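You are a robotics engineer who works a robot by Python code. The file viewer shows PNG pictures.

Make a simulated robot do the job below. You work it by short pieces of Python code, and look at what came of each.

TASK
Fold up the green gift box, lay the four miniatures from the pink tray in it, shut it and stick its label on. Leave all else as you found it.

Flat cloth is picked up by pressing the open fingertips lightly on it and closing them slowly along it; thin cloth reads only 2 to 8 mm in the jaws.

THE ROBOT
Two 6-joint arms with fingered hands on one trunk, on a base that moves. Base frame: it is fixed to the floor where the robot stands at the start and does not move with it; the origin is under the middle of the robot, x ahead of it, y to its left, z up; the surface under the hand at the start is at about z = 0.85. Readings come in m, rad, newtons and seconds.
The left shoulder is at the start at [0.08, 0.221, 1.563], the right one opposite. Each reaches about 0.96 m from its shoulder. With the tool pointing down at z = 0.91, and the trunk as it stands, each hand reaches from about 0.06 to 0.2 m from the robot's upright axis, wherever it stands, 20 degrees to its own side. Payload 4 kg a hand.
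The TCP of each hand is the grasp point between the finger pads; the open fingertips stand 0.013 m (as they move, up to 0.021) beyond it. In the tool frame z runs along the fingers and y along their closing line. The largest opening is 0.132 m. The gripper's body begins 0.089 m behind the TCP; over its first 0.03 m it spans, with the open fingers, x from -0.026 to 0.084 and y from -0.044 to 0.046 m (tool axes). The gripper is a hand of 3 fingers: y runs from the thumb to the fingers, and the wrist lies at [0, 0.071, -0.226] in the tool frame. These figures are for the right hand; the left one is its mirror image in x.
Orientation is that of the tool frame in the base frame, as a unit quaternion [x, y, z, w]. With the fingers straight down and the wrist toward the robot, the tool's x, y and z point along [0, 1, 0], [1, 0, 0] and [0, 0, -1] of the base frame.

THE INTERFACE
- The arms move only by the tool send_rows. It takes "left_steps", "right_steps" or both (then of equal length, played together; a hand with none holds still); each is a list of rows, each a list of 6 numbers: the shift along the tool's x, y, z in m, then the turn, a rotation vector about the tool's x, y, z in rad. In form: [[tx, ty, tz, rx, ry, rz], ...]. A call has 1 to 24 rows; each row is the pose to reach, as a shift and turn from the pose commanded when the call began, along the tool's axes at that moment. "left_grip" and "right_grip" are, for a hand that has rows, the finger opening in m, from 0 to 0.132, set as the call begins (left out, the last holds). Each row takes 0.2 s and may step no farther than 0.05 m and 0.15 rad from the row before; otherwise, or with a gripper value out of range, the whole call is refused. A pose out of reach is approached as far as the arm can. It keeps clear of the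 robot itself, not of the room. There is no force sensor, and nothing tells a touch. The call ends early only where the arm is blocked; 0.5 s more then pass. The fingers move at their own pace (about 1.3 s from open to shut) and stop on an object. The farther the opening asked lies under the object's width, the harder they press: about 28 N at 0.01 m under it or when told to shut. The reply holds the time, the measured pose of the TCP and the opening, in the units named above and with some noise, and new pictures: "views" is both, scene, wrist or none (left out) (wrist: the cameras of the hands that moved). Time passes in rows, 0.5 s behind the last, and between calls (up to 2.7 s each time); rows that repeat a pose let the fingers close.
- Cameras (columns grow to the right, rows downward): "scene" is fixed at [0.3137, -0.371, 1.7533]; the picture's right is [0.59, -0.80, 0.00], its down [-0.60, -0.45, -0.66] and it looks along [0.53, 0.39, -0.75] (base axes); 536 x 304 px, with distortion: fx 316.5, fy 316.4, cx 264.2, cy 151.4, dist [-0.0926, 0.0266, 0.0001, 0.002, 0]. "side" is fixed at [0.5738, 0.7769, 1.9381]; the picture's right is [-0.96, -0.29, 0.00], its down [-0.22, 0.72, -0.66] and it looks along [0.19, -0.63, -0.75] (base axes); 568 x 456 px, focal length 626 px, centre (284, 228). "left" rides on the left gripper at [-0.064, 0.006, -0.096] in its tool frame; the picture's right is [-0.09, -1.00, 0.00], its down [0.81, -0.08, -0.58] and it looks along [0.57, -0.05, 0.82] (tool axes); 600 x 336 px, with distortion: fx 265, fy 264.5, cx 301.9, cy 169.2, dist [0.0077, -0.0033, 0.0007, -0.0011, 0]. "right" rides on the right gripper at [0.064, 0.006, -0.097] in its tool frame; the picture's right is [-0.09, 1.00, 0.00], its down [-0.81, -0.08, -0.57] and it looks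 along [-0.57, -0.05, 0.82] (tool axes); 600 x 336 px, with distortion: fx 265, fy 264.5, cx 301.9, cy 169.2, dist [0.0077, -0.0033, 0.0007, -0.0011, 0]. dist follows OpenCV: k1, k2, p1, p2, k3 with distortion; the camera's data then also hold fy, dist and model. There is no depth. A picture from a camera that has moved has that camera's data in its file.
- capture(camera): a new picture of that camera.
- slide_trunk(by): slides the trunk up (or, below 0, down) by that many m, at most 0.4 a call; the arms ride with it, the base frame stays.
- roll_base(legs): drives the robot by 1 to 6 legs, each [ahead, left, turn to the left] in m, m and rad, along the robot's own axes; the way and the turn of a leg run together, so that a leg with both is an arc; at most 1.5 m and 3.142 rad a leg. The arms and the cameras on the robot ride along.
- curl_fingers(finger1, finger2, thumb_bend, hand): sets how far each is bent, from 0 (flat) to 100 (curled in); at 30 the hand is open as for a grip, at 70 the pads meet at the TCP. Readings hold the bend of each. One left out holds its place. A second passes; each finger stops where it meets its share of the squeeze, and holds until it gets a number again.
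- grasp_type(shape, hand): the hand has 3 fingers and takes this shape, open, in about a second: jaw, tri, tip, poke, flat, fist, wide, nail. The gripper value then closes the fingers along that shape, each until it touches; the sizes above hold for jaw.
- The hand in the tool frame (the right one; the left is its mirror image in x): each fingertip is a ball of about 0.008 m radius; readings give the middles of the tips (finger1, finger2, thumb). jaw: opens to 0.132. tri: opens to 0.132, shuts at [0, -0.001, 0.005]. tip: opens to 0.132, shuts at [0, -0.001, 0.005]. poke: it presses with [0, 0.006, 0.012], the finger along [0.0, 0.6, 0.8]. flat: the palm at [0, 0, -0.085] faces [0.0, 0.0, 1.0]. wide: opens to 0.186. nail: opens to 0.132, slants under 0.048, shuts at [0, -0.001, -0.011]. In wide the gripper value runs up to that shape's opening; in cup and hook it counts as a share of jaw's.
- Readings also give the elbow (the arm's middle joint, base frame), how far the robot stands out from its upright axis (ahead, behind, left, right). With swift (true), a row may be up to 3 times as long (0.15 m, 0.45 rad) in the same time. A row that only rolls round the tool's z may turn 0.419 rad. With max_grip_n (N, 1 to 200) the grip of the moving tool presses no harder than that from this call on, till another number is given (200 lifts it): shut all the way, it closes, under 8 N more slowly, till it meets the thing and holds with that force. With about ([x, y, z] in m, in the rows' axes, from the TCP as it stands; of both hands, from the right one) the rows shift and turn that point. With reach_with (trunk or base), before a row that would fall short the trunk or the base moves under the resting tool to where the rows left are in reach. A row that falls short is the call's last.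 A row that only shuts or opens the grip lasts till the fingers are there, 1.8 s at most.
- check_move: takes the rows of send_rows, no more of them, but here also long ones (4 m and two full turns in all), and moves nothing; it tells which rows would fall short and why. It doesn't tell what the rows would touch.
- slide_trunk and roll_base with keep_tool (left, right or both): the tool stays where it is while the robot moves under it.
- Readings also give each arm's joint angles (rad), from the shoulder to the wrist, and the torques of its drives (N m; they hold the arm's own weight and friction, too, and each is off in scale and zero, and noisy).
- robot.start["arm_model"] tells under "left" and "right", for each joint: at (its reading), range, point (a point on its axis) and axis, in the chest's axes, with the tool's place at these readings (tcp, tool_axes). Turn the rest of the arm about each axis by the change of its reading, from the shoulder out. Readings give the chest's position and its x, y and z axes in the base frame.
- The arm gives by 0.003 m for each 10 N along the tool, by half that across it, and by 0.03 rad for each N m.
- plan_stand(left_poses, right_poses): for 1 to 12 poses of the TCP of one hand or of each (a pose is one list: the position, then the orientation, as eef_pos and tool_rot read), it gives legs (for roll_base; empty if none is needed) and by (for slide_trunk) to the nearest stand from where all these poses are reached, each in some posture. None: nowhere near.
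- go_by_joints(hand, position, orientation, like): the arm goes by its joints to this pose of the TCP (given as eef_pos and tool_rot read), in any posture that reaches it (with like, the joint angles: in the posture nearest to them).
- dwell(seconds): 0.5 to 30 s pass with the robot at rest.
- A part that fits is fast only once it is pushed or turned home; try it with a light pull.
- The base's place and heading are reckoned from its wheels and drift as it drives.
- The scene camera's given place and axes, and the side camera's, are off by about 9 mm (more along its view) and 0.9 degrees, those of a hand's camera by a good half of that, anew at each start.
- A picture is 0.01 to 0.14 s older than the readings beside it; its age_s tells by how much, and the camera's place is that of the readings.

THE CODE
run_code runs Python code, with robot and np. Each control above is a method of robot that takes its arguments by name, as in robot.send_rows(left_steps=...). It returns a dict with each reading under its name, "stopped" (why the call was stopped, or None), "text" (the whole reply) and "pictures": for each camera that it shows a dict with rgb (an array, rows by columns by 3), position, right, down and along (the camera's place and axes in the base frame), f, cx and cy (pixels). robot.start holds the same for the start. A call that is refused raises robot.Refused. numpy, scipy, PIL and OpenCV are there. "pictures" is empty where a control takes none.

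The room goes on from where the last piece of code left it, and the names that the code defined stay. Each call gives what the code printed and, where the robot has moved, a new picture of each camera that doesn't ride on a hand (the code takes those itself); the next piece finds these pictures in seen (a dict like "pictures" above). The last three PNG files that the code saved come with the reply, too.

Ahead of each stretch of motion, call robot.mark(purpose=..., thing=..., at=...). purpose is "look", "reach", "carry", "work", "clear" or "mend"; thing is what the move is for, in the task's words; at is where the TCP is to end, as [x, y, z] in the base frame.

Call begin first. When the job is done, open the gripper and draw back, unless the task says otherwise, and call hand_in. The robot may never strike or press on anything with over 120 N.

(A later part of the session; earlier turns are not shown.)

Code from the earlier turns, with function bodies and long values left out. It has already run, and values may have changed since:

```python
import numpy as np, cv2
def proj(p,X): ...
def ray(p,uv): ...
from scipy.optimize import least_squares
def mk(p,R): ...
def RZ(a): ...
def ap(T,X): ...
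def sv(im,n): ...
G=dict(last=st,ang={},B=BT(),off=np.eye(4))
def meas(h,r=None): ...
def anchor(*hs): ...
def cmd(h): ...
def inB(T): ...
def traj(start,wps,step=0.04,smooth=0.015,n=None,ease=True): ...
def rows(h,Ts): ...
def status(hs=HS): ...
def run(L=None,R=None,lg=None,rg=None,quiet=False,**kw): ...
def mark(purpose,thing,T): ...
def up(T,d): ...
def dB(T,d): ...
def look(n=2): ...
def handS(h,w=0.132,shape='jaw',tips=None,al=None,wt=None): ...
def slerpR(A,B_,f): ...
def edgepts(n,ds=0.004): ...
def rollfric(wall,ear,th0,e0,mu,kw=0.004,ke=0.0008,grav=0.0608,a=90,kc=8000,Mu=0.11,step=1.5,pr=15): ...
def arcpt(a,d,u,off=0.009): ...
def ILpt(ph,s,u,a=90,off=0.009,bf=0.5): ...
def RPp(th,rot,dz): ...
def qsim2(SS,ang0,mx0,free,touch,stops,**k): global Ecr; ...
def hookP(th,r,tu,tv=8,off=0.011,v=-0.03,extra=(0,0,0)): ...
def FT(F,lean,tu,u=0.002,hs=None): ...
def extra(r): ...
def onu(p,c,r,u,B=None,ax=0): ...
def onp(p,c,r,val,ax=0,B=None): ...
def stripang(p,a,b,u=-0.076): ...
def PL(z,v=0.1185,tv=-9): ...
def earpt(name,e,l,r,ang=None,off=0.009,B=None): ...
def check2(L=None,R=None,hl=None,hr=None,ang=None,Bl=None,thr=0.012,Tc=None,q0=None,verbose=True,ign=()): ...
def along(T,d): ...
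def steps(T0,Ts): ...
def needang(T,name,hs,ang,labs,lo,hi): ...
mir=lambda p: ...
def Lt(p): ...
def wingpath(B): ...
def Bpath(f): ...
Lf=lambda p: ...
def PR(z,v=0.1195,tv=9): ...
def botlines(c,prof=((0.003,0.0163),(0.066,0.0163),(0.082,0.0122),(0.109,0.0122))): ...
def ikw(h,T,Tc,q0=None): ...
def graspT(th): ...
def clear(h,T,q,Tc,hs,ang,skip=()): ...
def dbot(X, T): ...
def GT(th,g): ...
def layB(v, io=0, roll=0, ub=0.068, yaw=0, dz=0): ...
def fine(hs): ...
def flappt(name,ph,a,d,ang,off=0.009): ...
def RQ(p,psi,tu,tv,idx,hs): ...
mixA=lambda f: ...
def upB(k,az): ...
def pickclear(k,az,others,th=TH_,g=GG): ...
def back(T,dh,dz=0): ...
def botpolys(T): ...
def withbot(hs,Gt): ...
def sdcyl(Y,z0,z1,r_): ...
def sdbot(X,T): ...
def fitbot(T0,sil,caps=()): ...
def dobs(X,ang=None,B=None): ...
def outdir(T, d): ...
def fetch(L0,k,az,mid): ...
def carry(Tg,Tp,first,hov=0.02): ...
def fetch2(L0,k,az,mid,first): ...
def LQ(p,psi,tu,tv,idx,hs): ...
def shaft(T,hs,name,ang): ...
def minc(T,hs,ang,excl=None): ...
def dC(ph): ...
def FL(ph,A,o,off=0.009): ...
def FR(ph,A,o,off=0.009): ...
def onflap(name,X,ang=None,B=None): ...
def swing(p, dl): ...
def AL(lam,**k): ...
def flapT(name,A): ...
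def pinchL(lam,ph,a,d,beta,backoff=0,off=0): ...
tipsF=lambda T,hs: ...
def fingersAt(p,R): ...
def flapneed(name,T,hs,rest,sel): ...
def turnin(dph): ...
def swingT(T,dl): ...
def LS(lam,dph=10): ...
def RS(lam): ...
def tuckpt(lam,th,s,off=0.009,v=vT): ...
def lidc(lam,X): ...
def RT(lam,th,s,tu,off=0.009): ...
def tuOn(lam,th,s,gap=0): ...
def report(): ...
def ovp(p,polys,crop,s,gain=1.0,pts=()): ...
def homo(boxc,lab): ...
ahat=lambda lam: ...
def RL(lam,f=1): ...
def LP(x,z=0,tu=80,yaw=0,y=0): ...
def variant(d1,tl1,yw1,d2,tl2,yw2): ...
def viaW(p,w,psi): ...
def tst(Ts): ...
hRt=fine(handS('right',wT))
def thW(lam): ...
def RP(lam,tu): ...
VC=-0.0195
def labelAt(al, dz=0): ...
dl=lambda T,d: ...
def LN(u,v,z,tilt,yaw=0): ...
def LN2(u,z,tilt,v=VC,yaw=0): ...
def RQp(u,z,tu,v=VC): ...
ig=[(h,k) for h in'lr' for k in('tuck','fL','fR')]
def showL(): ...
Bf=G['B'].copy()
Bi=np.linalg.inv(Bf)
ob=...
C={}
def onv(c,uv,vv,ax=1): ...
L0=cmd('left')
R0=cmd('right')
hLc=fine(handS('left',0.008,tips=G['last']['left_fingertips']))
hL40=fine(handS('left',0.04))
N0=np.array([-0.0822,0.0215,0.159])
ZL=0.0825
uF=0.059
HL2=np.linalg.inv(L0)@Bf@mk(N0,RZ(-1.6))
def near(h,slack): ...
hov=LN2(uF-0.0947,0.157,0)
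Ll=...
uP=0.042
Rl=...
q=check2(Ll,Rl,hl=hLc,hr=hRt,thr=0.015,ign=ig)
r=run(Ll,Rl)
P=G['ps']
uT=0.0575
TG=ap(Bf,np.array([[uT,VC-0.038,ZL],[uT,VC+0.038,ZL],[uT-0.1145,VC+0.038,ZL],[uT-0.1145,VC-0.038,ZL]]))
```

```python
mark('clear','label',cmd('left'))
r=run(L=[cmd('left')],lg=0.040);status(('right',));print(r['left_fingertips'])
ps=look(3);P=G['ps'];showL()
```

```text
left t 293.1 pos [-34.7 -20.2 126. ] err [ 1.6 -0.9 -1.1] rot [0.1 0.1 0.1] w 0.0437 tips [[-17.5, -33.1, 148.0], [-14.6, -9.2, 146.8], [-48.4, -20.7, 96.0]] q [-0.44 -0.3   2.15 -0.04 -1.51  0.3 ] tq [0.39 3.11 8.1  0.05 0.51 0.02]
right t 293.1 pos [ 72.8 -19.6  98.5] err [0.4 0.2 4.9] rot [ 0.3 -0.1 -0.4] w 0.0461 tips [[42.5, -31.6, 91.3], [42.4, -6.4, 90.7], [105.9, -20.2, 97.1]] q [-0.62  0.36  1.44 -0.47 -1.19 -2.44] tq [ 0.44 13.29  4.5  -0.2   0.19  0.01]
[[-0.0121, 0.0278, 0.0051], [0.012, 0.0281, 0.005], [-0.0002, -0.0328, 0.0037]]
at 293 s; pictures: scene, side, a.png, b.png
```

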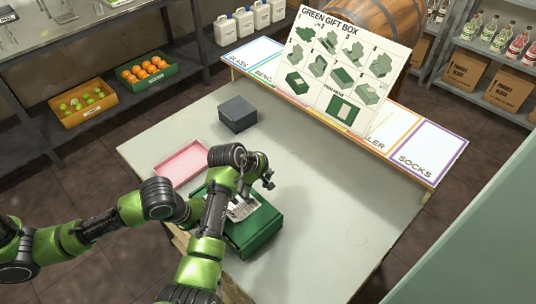

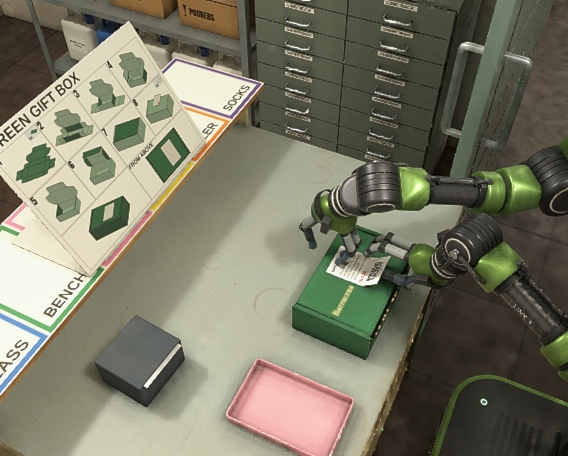

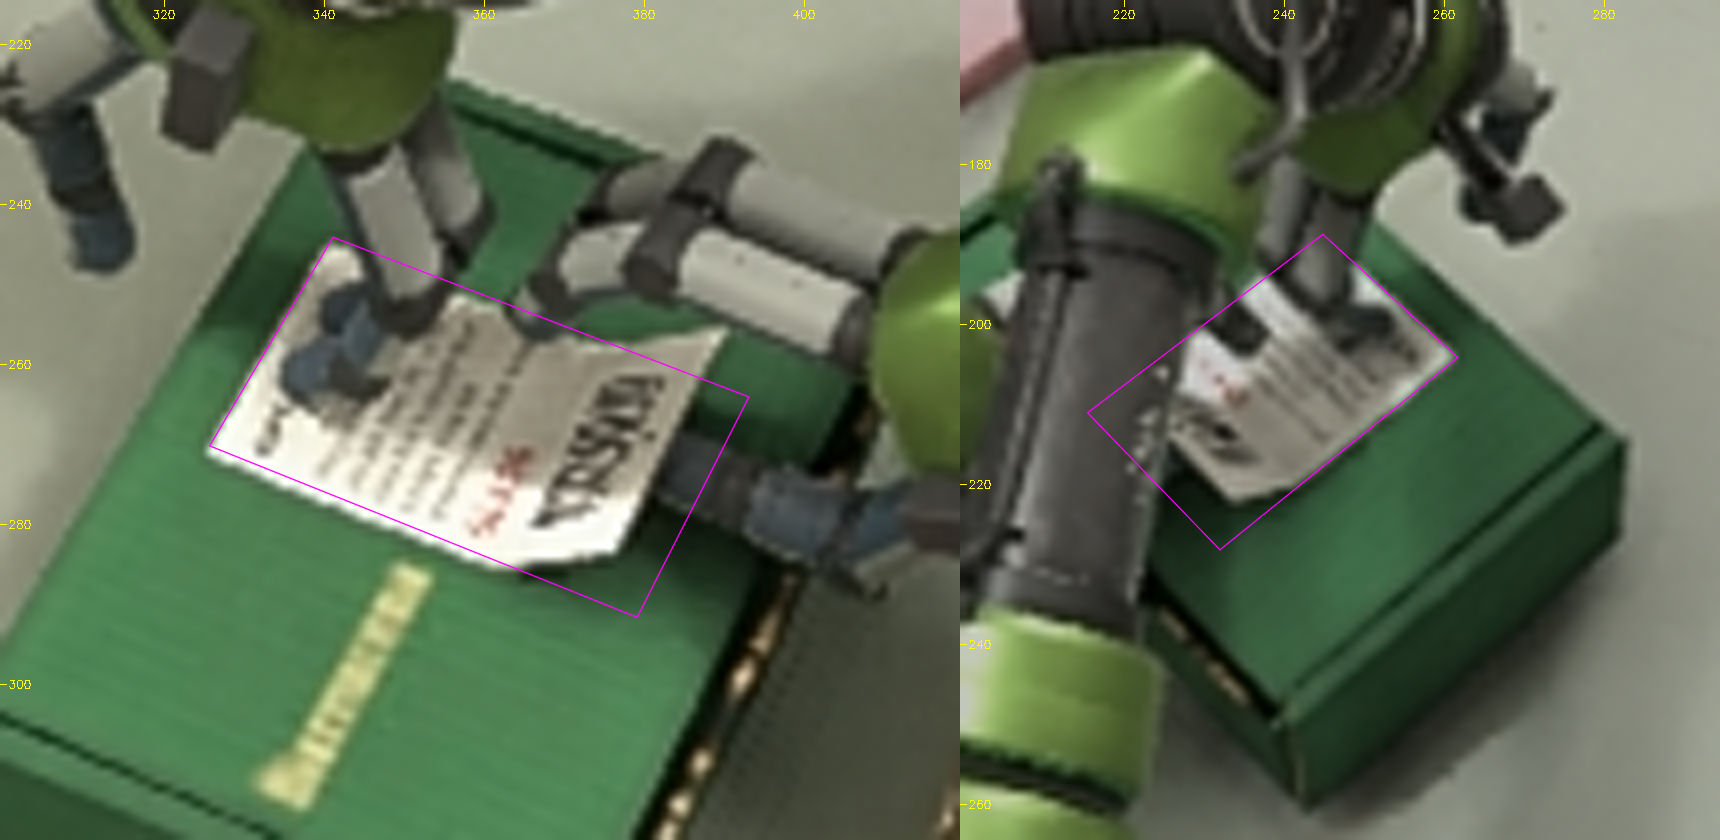

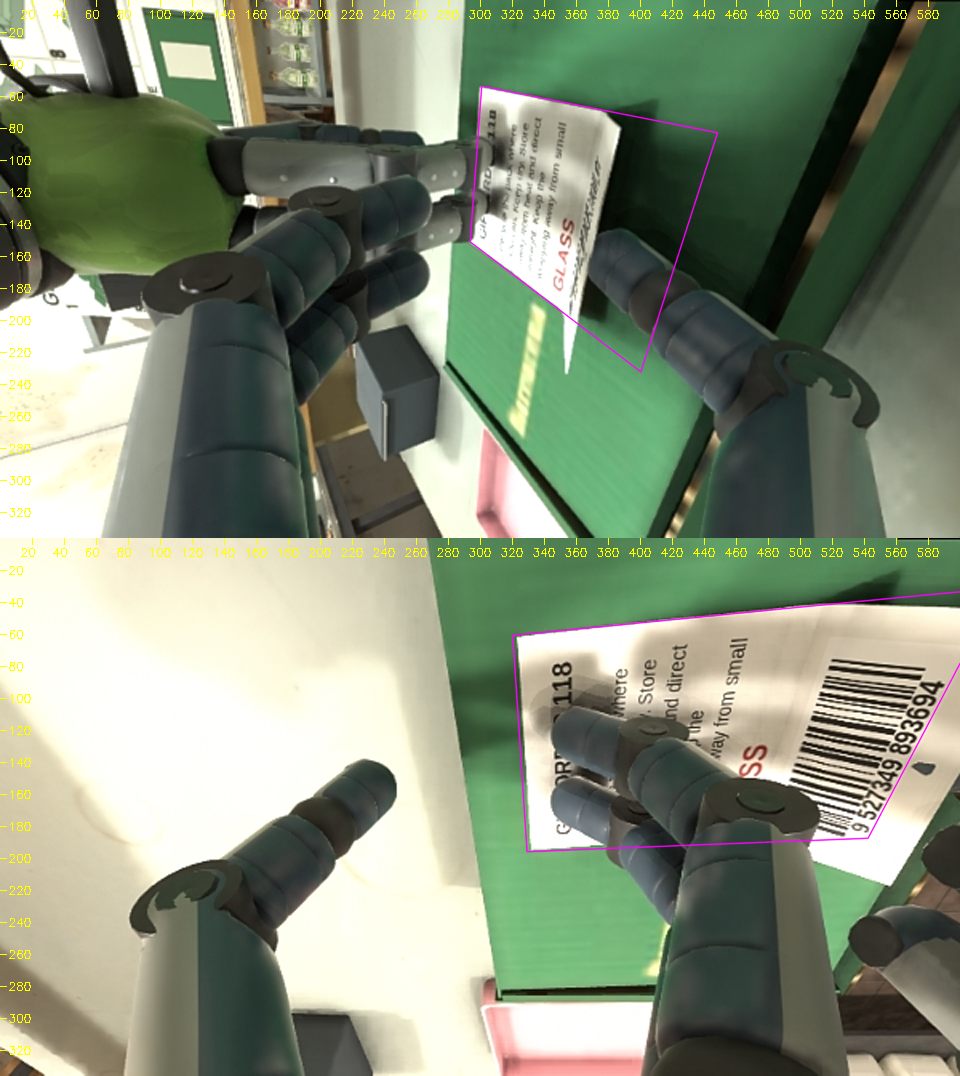

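```python
ob={'NL':{'left':(353.5,234),'side':(376.3,283.3),'right':(557,217)},'NR':{'left':(388,79),'side':(390.5,255.3),'scene':(234.3,222)},'KL':{'side':(362,286),'left':(352,197)},'KR':{'left':(379,69),'right':(525,42)}}
for k,o in ob.items():
    s=least_squares(lambda X:np.concatenate([proj(P[c],ap(Bf,X[None]))[0]-o[c] for c in o]),[-0.04,0.0,0.1]);C[k]=s.x;print(k,np.round(s.x*1000,1),np.round(s.fun,1))
thb=ap(Bi@meas('left'),G['last']['left_fingertips'])[2];Nn=(C['NL']+C['NR'])/2;print(np.round(thb*1000,1),np.round((Nn-thb)*1000,1),np.linalg.norm((Nn-thb)[[0,2]]))
print(G['last']['left_bend'],G['last']['right_bend'])
a=ovp(P['left'],[],(330,55,450,245),4.6,0.9);b=ovp(P['right'],[],(480,30,600,230),874/200,0.8);h=min(a.shape[0],b.shape[0]);sv(np.hstack([a[:h],b[:h]]),'a.png')
print([ (k,v) for k,v in robot.capture('left').items() if k in('left_width','left_fingertips','left_bend','time')])
```

```text
NL [-48.3  17.4 106.5] [ 1.2 -0.9  0.1 -1.  -0.1  1.4]
NR [-47.7 -57.2 106.4] [ 0.  -0.  -0.4 -0.2 -0.6 -0. ]
KL [-19.7  19.4  82.8] [-0.8 -1.3  0.4  0.3]
KR [-21.6 -57.3  84.4] [-0.1  0.5 -0.  -0.4]
[-48.4 -20.7  96. ] [ 0.4  0.8 10.5] 0.010466011943111145
[58.0, 58.0, 56.0] [56.0, 56.0, 56.0]
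Traceback (most recent call last):
  File "code265", line 8, in <module>
    print([ (k,v) for k,v in robot.capture('left').items() if k in('left_width','left_fingertips','left_bend','time')])
                             ~~~~~~~~~~~~~^^^^^^^^
TypeError: Robot.__getattr__.<locals>.call() takes 0 positional arguments but 1 was given
at 293 s; pictures: a.png
```

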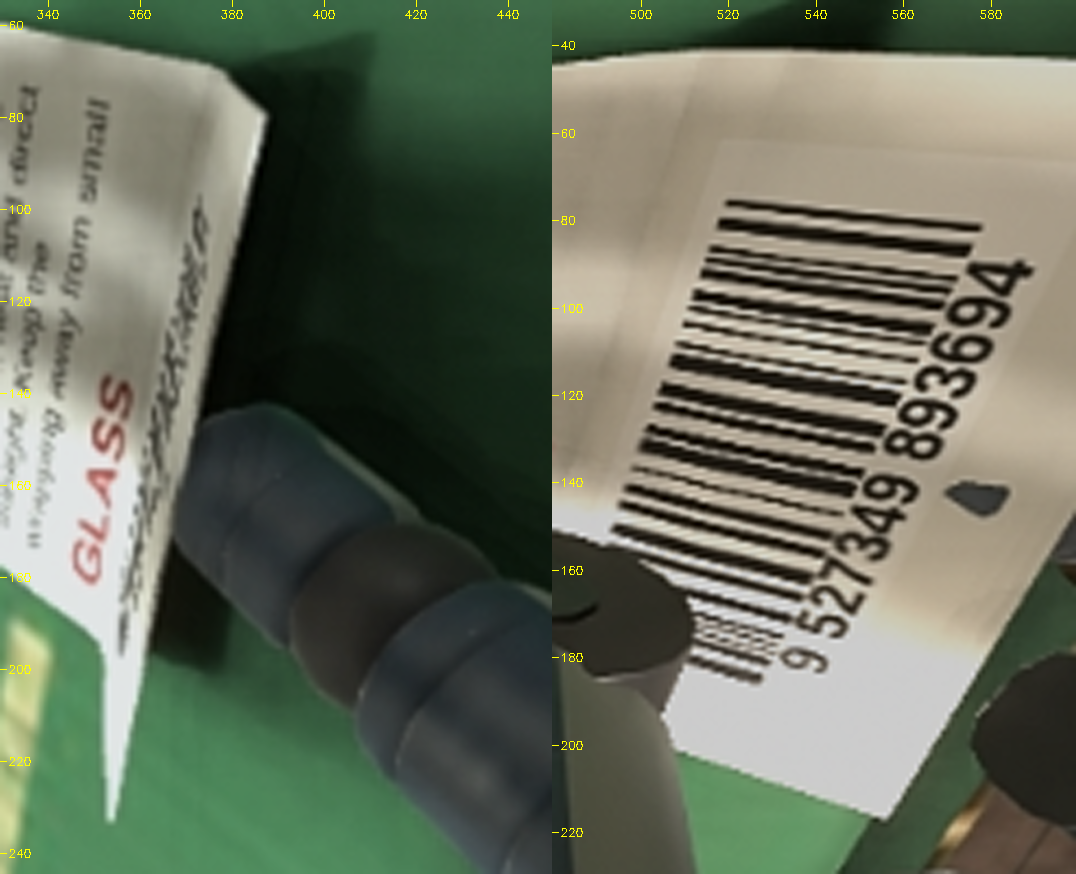

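```python
rr=robot.capture(camera='left');print(rr['text'][:900])
```

```text
taken
at 293 s; pictures: none, as the robot has not moved
```

```python
Pprev=P;L0=cmd('left')
r=run(L=[dB(L0,(-0.002,0,0.0003)),dB(L0,(-0.004,0,0.0007))]);status(('right',));print(r['left_fingertips'],r['left_bend'])
ps=look(3);P=G['ps']
a=np.hstack([ovp(Q['left'],[],(330,55,450,245),4,0.9) for Q in(Pprev,P)]);b=np.hstack([ovp(Q['right'],[],(480,30,600,220),4,0.8) for Q in(Pprev,P)]);sv(np.hstack([a,b]),'a.png')
sv(np.hstack([ovp(Q['side'],[TG],(315,235,410,300),9,0.9) for Q in(Pprev,P)]),'b.png')
```

```text
left t 294.2 pos [-37.4 -21.1 126.9] err [ 2.9 -1.8 -0.9] rot [-0.  -0.1  0.1] w 0.0398 tips [[-20.3, -33.9, 149.0], [-17.3, -10.0, 147.7], [-48.7, -21.7, 98.4]] q [-0.44 -0.31  2.16 -0.04 -1.51  0.3 ] tq [-0.33  2.41  9.44  0.18  0.32 -0.01]
right t 294.2 pos [ 74.4 -19.3  97.7] err [1.9 0.5 4.1] rot [ 0.2  0.1 -0.5] w 0.0468 tips [[42.3, -30.0, 90.9], [42.9, -6.8, 90.6], [107.4, -19.9, 96.1]] q [-0.62  0.36  1.44 -0.47 -1.19 -2.44] tq [ 0.6  12.75  4.53 -0.15  0.45  0.09]
[[-0.0121, 0.0278, 0.0051], [0.012, 0.0281, 0.005], [0.0, -0.0303, 0.0049]] [58.0, 58.0, 58.0]
at 294 s; pictures: scene, side, a.png, b.png
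```

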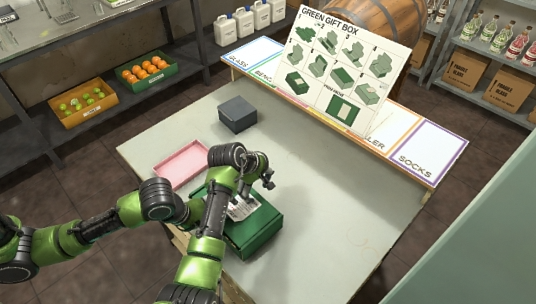

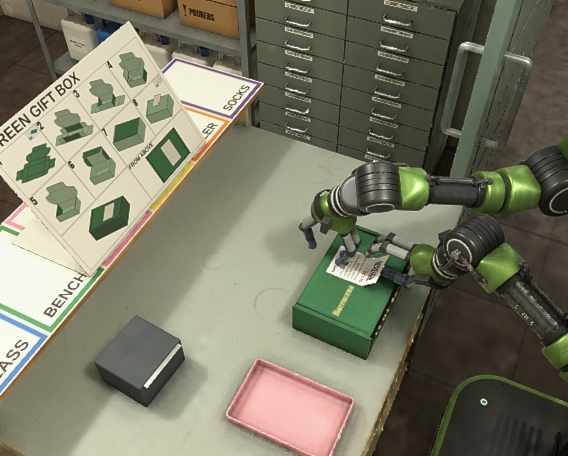

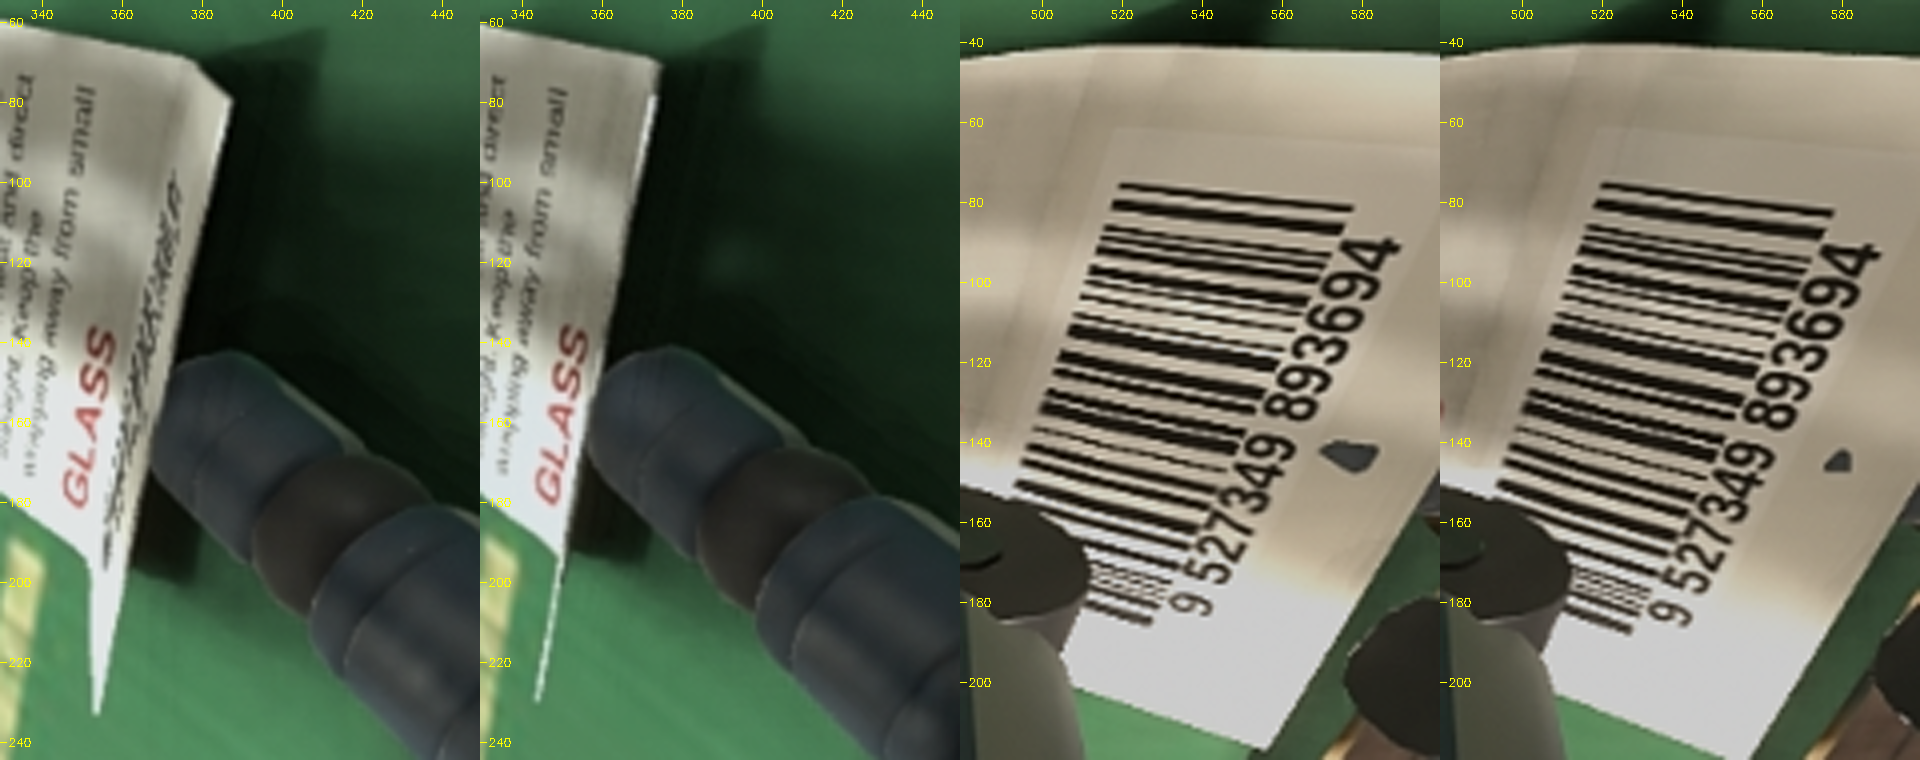

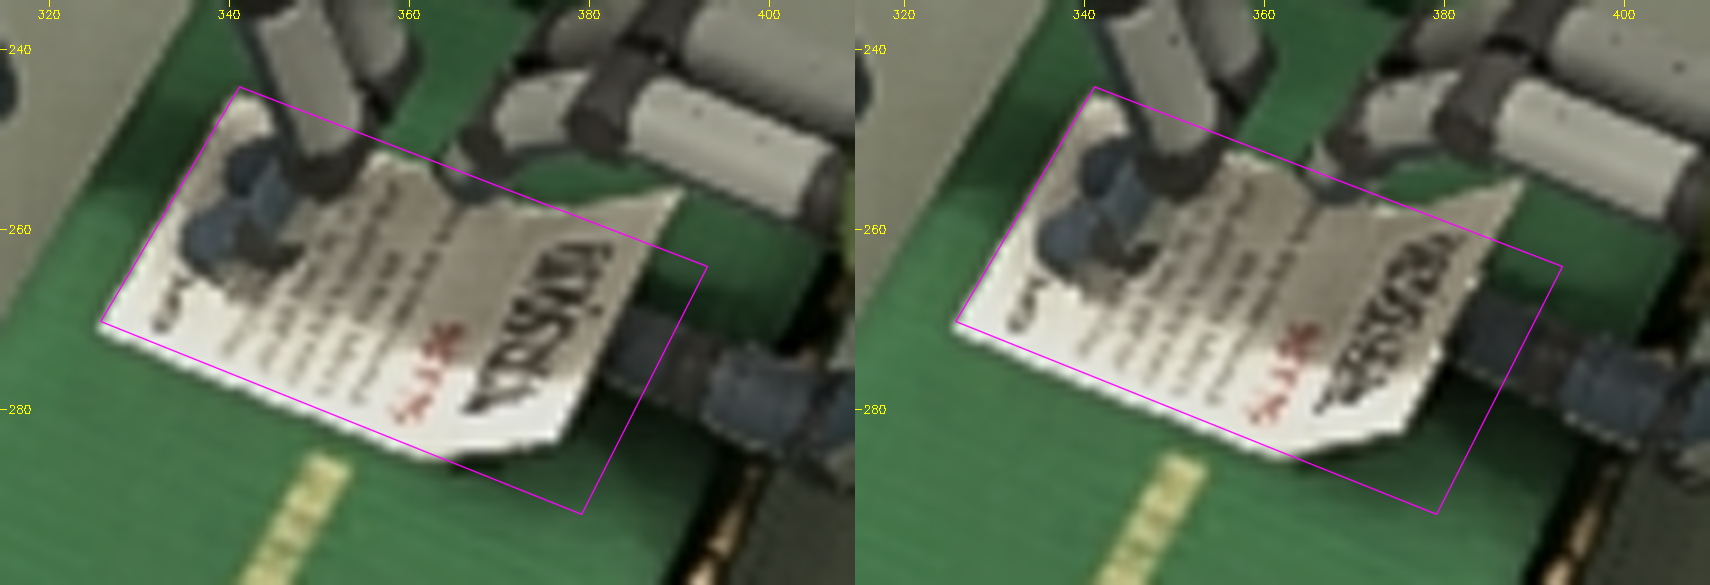

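```python
Pprev=P;L0=cmd('left')
r=run(L=[dB(L0,(-0.0025,0,-0.0003)),dB(L0,(-0.005,0,-0.0006))]);status(('right',));print(r['left_fingertips'],r['left_bend'])
ps=look(3);P=G['ps']
a=np.hstack([ovp(Q['left'],[],(330,55,450,245),4,0.9) for Q in(Pprev,P)]);b=np.hstack([ovp(Q['right'],[],(480,30,600,220),4,0.8) for Q in(Pprev,P)]);sv(np.hstack([a,b]),'a.png')
sv(np.hstack([ovp(Q['side'],[TG],(315,235,410,300),9,0.9) for Q in(Pprev,P)]),'b.png')
```

```text
left t 295.3 pos [-42.4 -20.6 126.7] err [ 2.9 -1.3 -0.5] rot [ 0.  -0.2  0. ] w 0.0412 tips [[-25.4, -33.5, 148.8], [-22.4, -9.6, 147.6], [-53.8, -21.6, 99.9]] q [-0.45 -0.32  2.17 -0.04 -1.5   0.31] tq [0.19 2.5  9.03 0.01 0.29 0.05]
right t 295.3 pos [ 74.  -19.1  97.6] err [1.6 0.6 4. ] rot [ 0.3  0.  -0.5] w 0.0467 tips [[41.9, -29.9, 90.7], [43.9, -6.6, 90.7], [107.1, -19.8, 96.1]] q [-0.62  0.36  1.44 -0.47 -1.19 -2.44] tq [ 0.88 13.02  5.5  -0.3   0.38  0.05]
[[-0.0121, 0.0278, 0.0051], [0.012, 0.0281, 0.005], [-0.0006, -0.0289, 0.004]] [58.0, 58.0, 57.0]
at 295 s; pictures: scene, side, a.png, b.png
```

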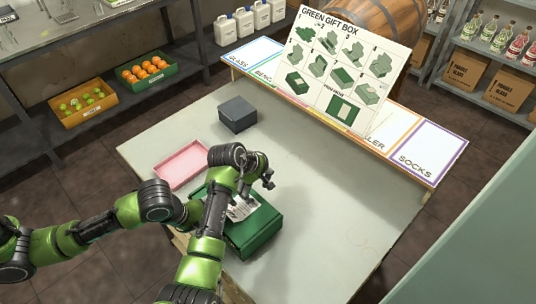

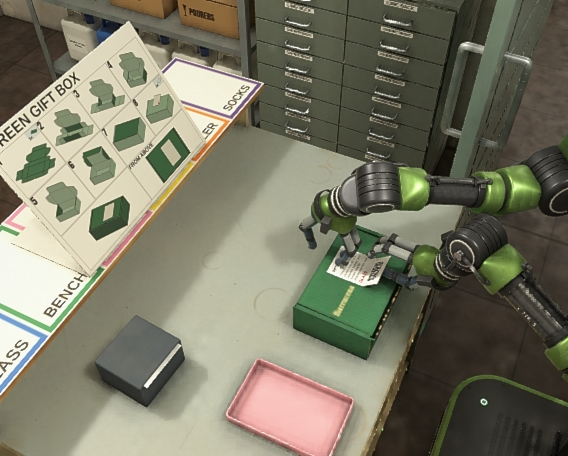

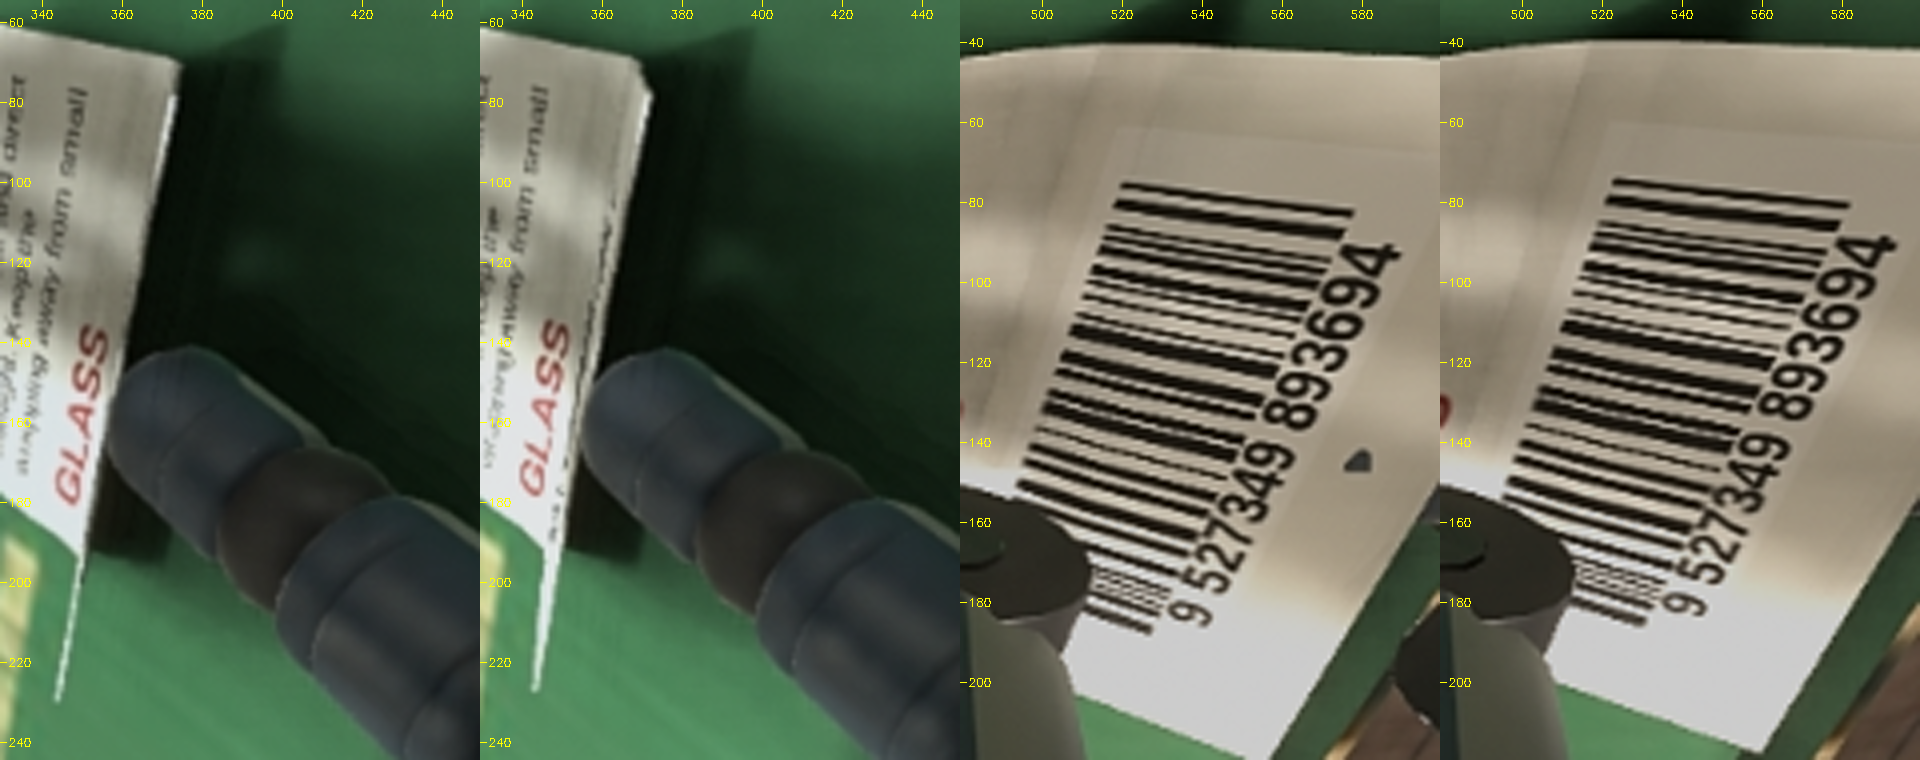

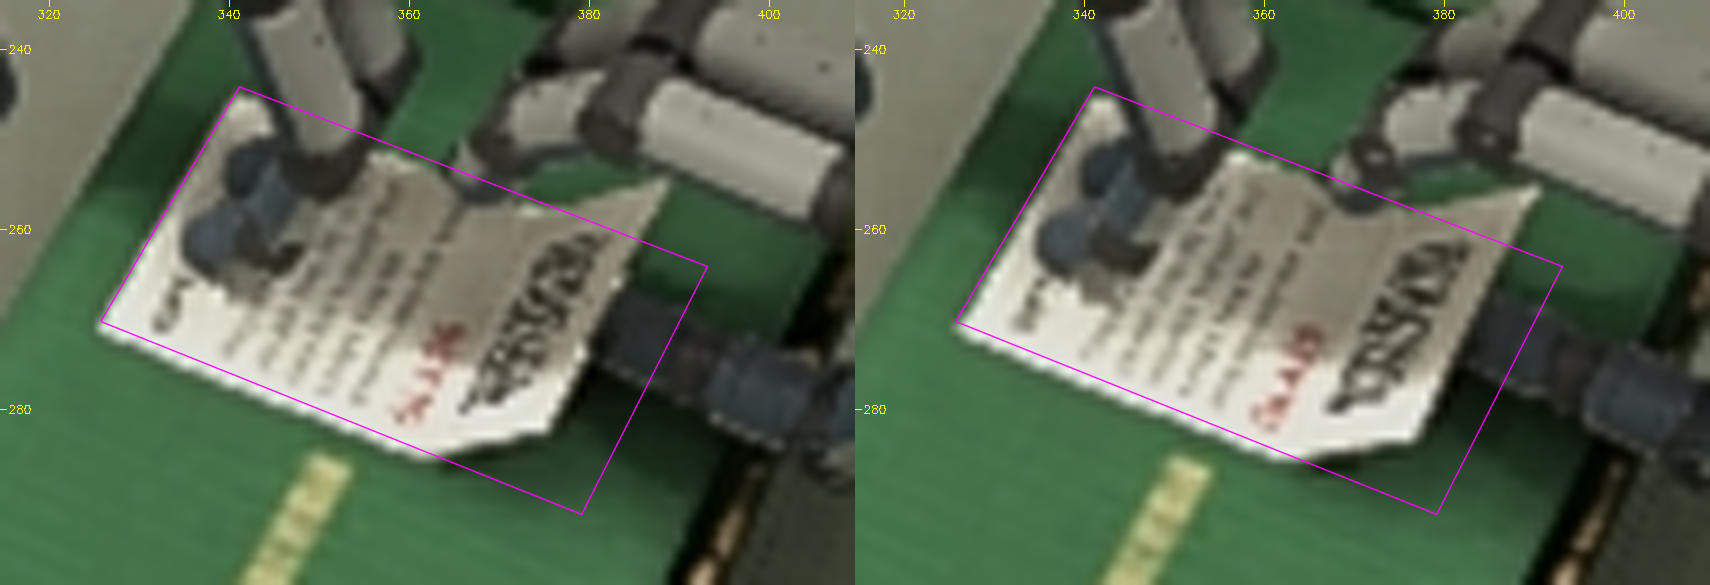

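```python
def shift(A,Bm,crop):
    x0,y0,x1,y1=crop;g=lambda p:cv2.GaussianBlur(p['rgb'].astype(np.float32).mean(2),(0,0),0.7)[y0:y1,x0:x1]
    Wm=np.eye(2,3,dtype=np.float32);cc,Wm=cv2.findTransformECC(g(A),g(Bm),Wm,cv2.MOTION_TRANSLATION,(3,100,1e-6),None,1);return np.round(Wm[:,2],2)
for nm,c,cr in(('gold text','side',(330,290,358,320)),('box corner','side',(285,295,310,340)),('label far corner','side',(320,260,334,276)),('GLASS','side',(355,268,367,286)),('tray','side',(225,355,290,420)),('label text R cam','right',(335,70,470,110)),('box edge R cam','right',(300,270,380,310)),('box corner scene','scene',(265,200,290,235))):
    print(nm,shift(Pprev[c],P[c],cr))
ob={'NL':{'left':(343,227.8),'side':(377,283.3),'right':(560,217.5)},'NR':{'left':(372.5,77.5),'side':(390.7,255.3)}}
for k,o in ob.items():
    s=least_squares(lambda X:np.concatenate([proj(P[c],ap(Bf,X[None]))[0]-o[c] for c in o]),[-0.04,0.0,0.1]);C[k]=s.x;print(k,np.round(s.x*1000,1),np.round(s.fun,1))
thb=ap(Bi@meas('left'),G['last']['left_fingertips'])[2];Nn=(C['NL']+C['NR'])/2;print(np.round(thb*1000,1),np.round((Nn-thb)*1000,1))
```

```text
gold text [0.65 0.29]
box corner [0.62 0.3 ]
label far corner [0.55 0.37]
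GLASS [0.65 0.13]
tray [ 0. -0.]
label text R cam [ 2.2  -0.45]
box edge R cam [ 0.7  -0.08]
box corner scene [-0.31  0.3 ]
NL [-48.2  16.8 108.2] [ 2.2 -1.6 -0.4 -1.8 -0.1  2.3]
NR [-47.6 -57.7 108.8] [ 0.2  0.2 -0.4 -1.1]
[-53.8 -21.6  99.9] [6.  1.1 8.6]
at 295 s; pictures: none, as the robot has not moved
```

```python
Pprev=P;L0=cmd('left')
r=run(L=[dB(L0,(-0.003,0,-0.0015)),dB(L0,(-0.0065,0,-0.0025))]);status(('right',));print(r['left_fingertips'],r['left_bend'])
ps=look(3);P=G['ps']
a=np.hstack([ovp(Q['left'],[],(330,55,450,245),4,0.9) for Q in(Pprev,P)]);b=np.hstack([ovp(Q['right'],[],(480,30,600,220),4,0.8) for Q in(Pprev,P)]);sv(np.hstack([a,b]),'a.png')
sv(np.hstack([ovp(Q['side'],[TG],(315,235,410,300),9,0.9) for Q in(Pprev,P)]),'b.png')
for nm,c,cr in(('gold text','side',(330,290,358,320)),('box corner','side',(285,295,310,340)),('label far corner','side',(320,260,334,276))):
    print(nm,shift(Pprev[c],P[c],cr))
```

```text
left t 296.4 pos [-51.2 -19.5 125.2] err [ 0.6 -0.2  0.5] rot [-0.1  0.   0.2] w 0.0402 tips [[-34.0, -32.3, 147.3], [-31.1, -8.4, 146.0], [-62.0, -19.1, 99.1]] q [-0.46 -0.34  2.18 -0.04 -1.49  0.32] tq [ 1.    2.75  7.86 -0.08  0.36  0.03]
right t 296.4 pos [ 71.6 -19.4  97.7] err [-0.8  0.4  4.1] rot [ 0.3  0.  -0.5] w 0.0467 tips [[40.5, -31.1, 90.4], [41.5, -6.8, 90.8], [104.7, -20.0, 96.2]] q [-0.62  0.36  1.44 -0.47 -1.19 -2.44] tq [ 0.56 13.73  4.73 -0.3   0.32 -0.08]
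[[-0.0121, 0.0278, 0.0051], [0.012, 0.0281, 0.005], [0.0009, -0.028, 0.004]] [58.0, 58.0, 58.0]
gold text [0.   0.01]
box corner [0. 0.]
label far corner [ 0.01 -0.03]
at 296 s; pictures: scene, side, a.png, b.png
```

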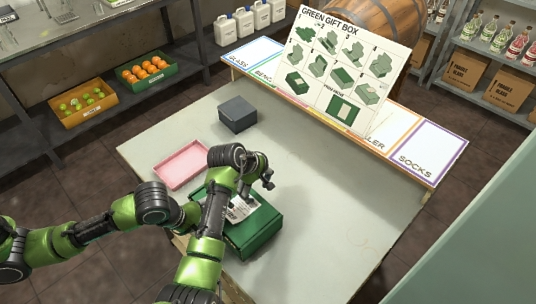

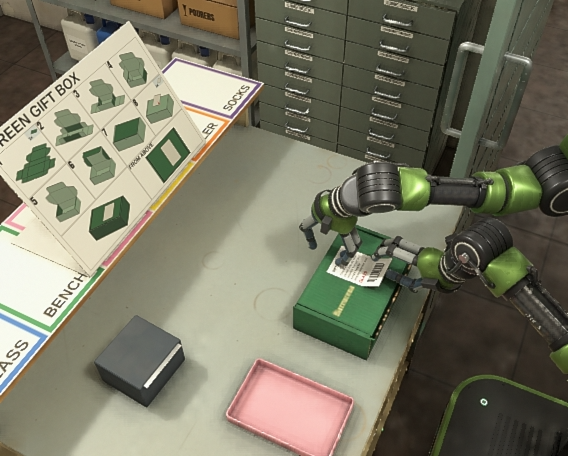

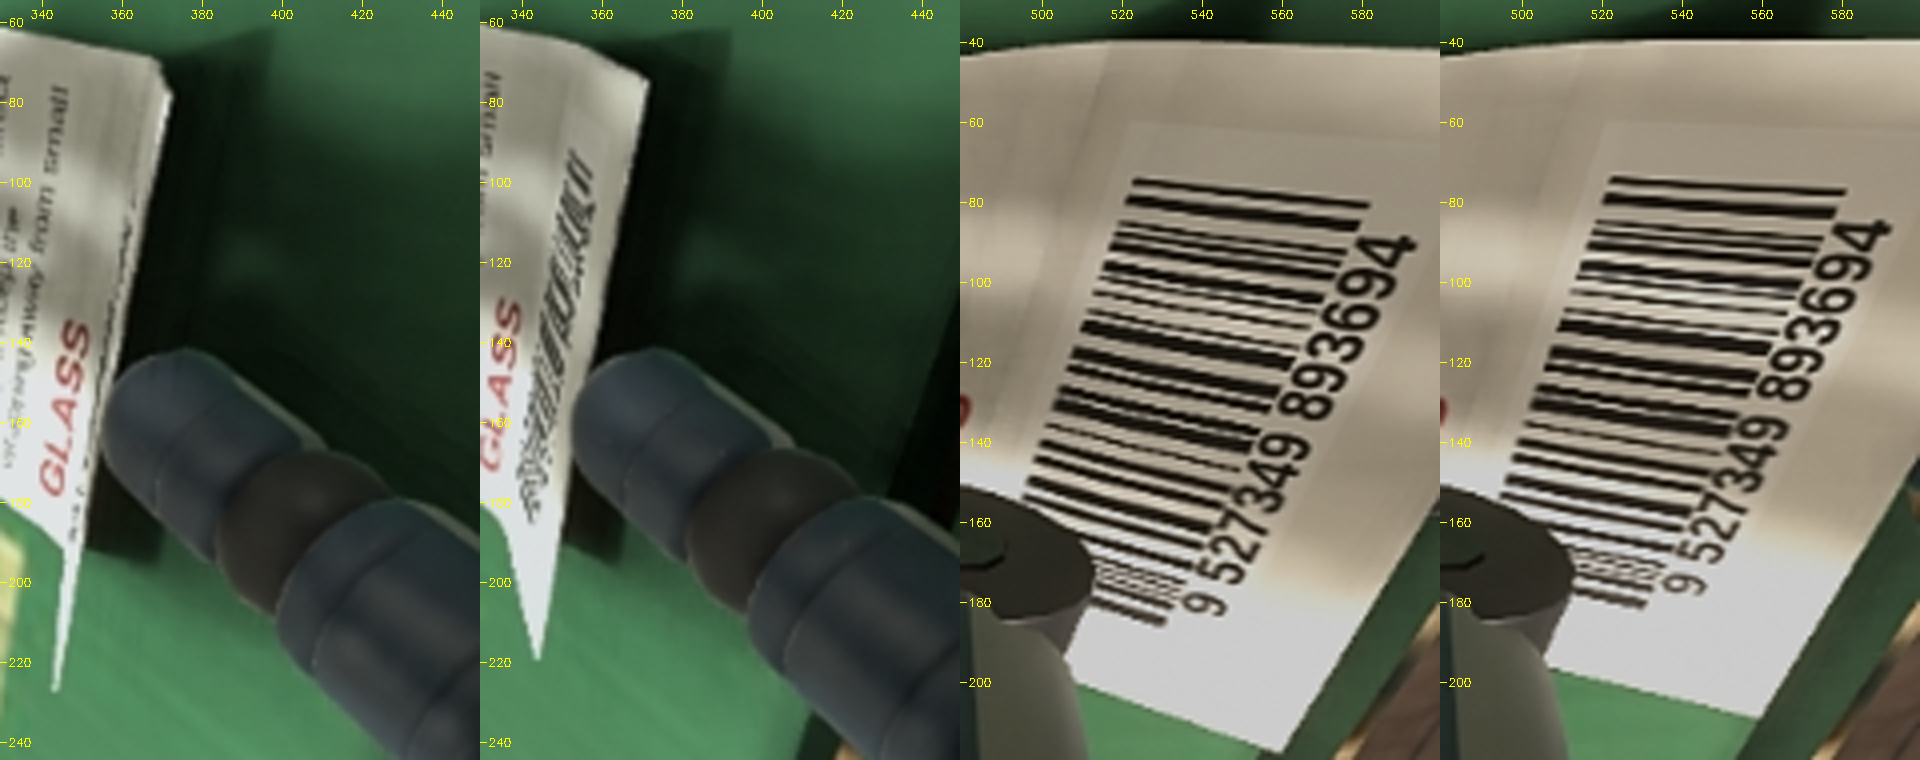

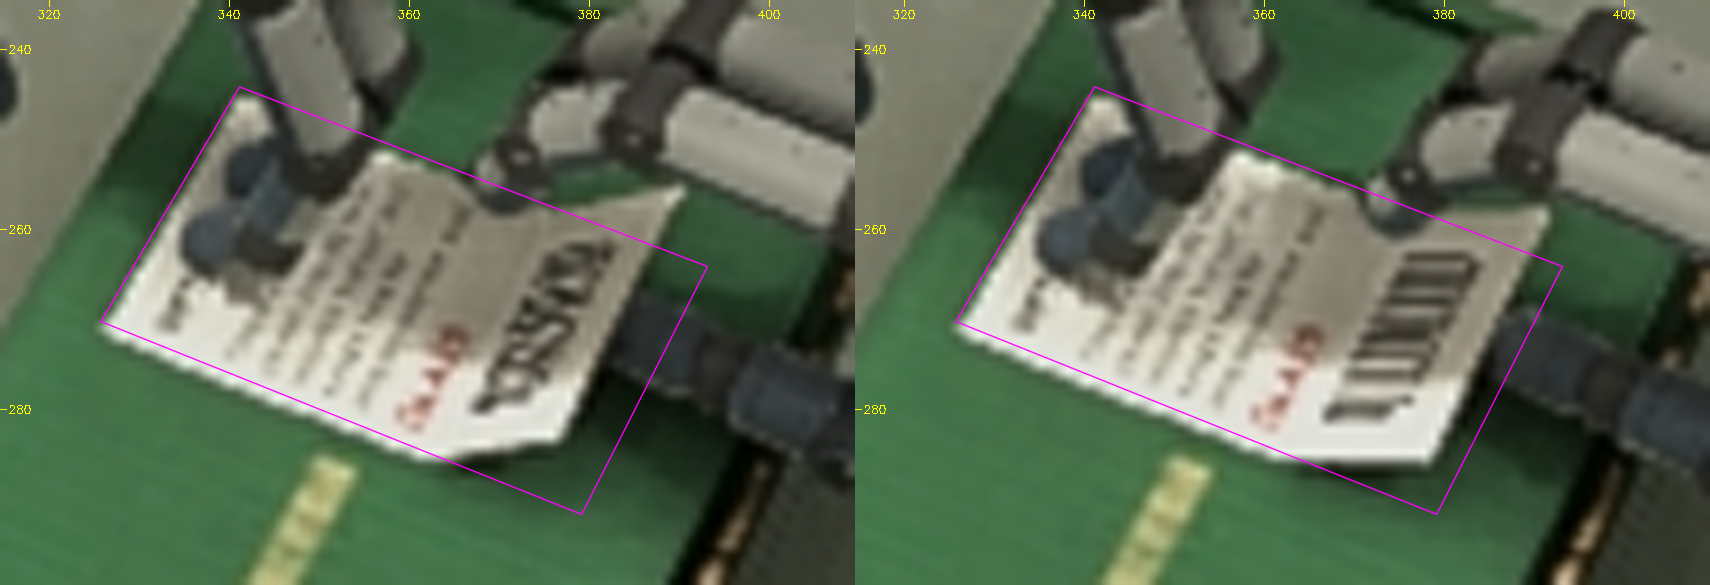

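```python
anchor('left');L0=cmd('left')
Lr1=[dB(L0,(-0.005,0,0.0)),dB(L0,(-0.014,0.001,0.002)),dB(L0,(-0.025,0.008,0.011)),dB(L0,(-0.032,0.026,0.027)),dB(L0,(-0.033,0.050,0.042)),dB(L0,(-0.031,0.068,0.050))]
check2(Lr1,[meas('right')],hl=hL40,hr=hRt,thr=0.012,ign=ig);t=tst(Lr1);print(t)
if t=='ok':
    mark('clear','label',Lr1[-1])
    r=run(L=Lr1);print([l for l in r['text'].split('\n') if 'reach' in l]);status(('right',))
    Pprev=P;ps=look(3);P=G['ps'];showL()
    for nm,c,cr in(('box corner','side',(285,295,310,340)),('label far corner','side',(320,260,334,276))): print(nm,shift(Pprev[c],P[c],cr))
```

```text
n 6 jointmargin {'left': (0.17, 2, 5), 'right': (0.56, 5, 5)} maxdq {'left': 0.11, 'right': 0.0} qend {'left': [-0.21, -0.45, 2.4, 0.04, -1.61, 0.09], 'right': [-0.61, 0.37, 1.43, -0.47, -1.19, -2.44]}
   r f1-lid 2@0 ; r f2-lid 2@0 ; l th-lid 10@0 ; l th-F 10@0 ; LR - 37@0,f2,f2
ok
left t 298.3 pos [-80.4  48.7 173.3] err [ 1.8  0.2 -1.9] rot [ 0.1  0.1 -0. ] w 0.0408 tips [[-63.2, 35.9, 195.3], [-60.2, 59.8, 194.1], [-91.3, 47.5, 146.5]] q [-0.21 -0.46  2.4   0.04 -1.6   0.08] tq [ 0.24  0.37  8.2  -0.12  0.49  0.11]
[]
right t 298.3 pos [ 71.8 -19.3  97.9] err [-0.6  0.4  4.3] rot [ 0.3  0.  -0.5] w 0.0469 tips [[40.4, -31.2, 91.0], [40.5, -7.0, 90.3], [104.9, -20.0, 96.4]] q [-0.62  0.36  1.44 -0.47 -1.19 -2.44] tq [ 0.54 13.4   5.02 -0.32  0.39  0.06]
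box corner [-0.  0.]
label far corner [0.01 0.01]
at 298 s; pictures: scene, side, a.png, b.png
```

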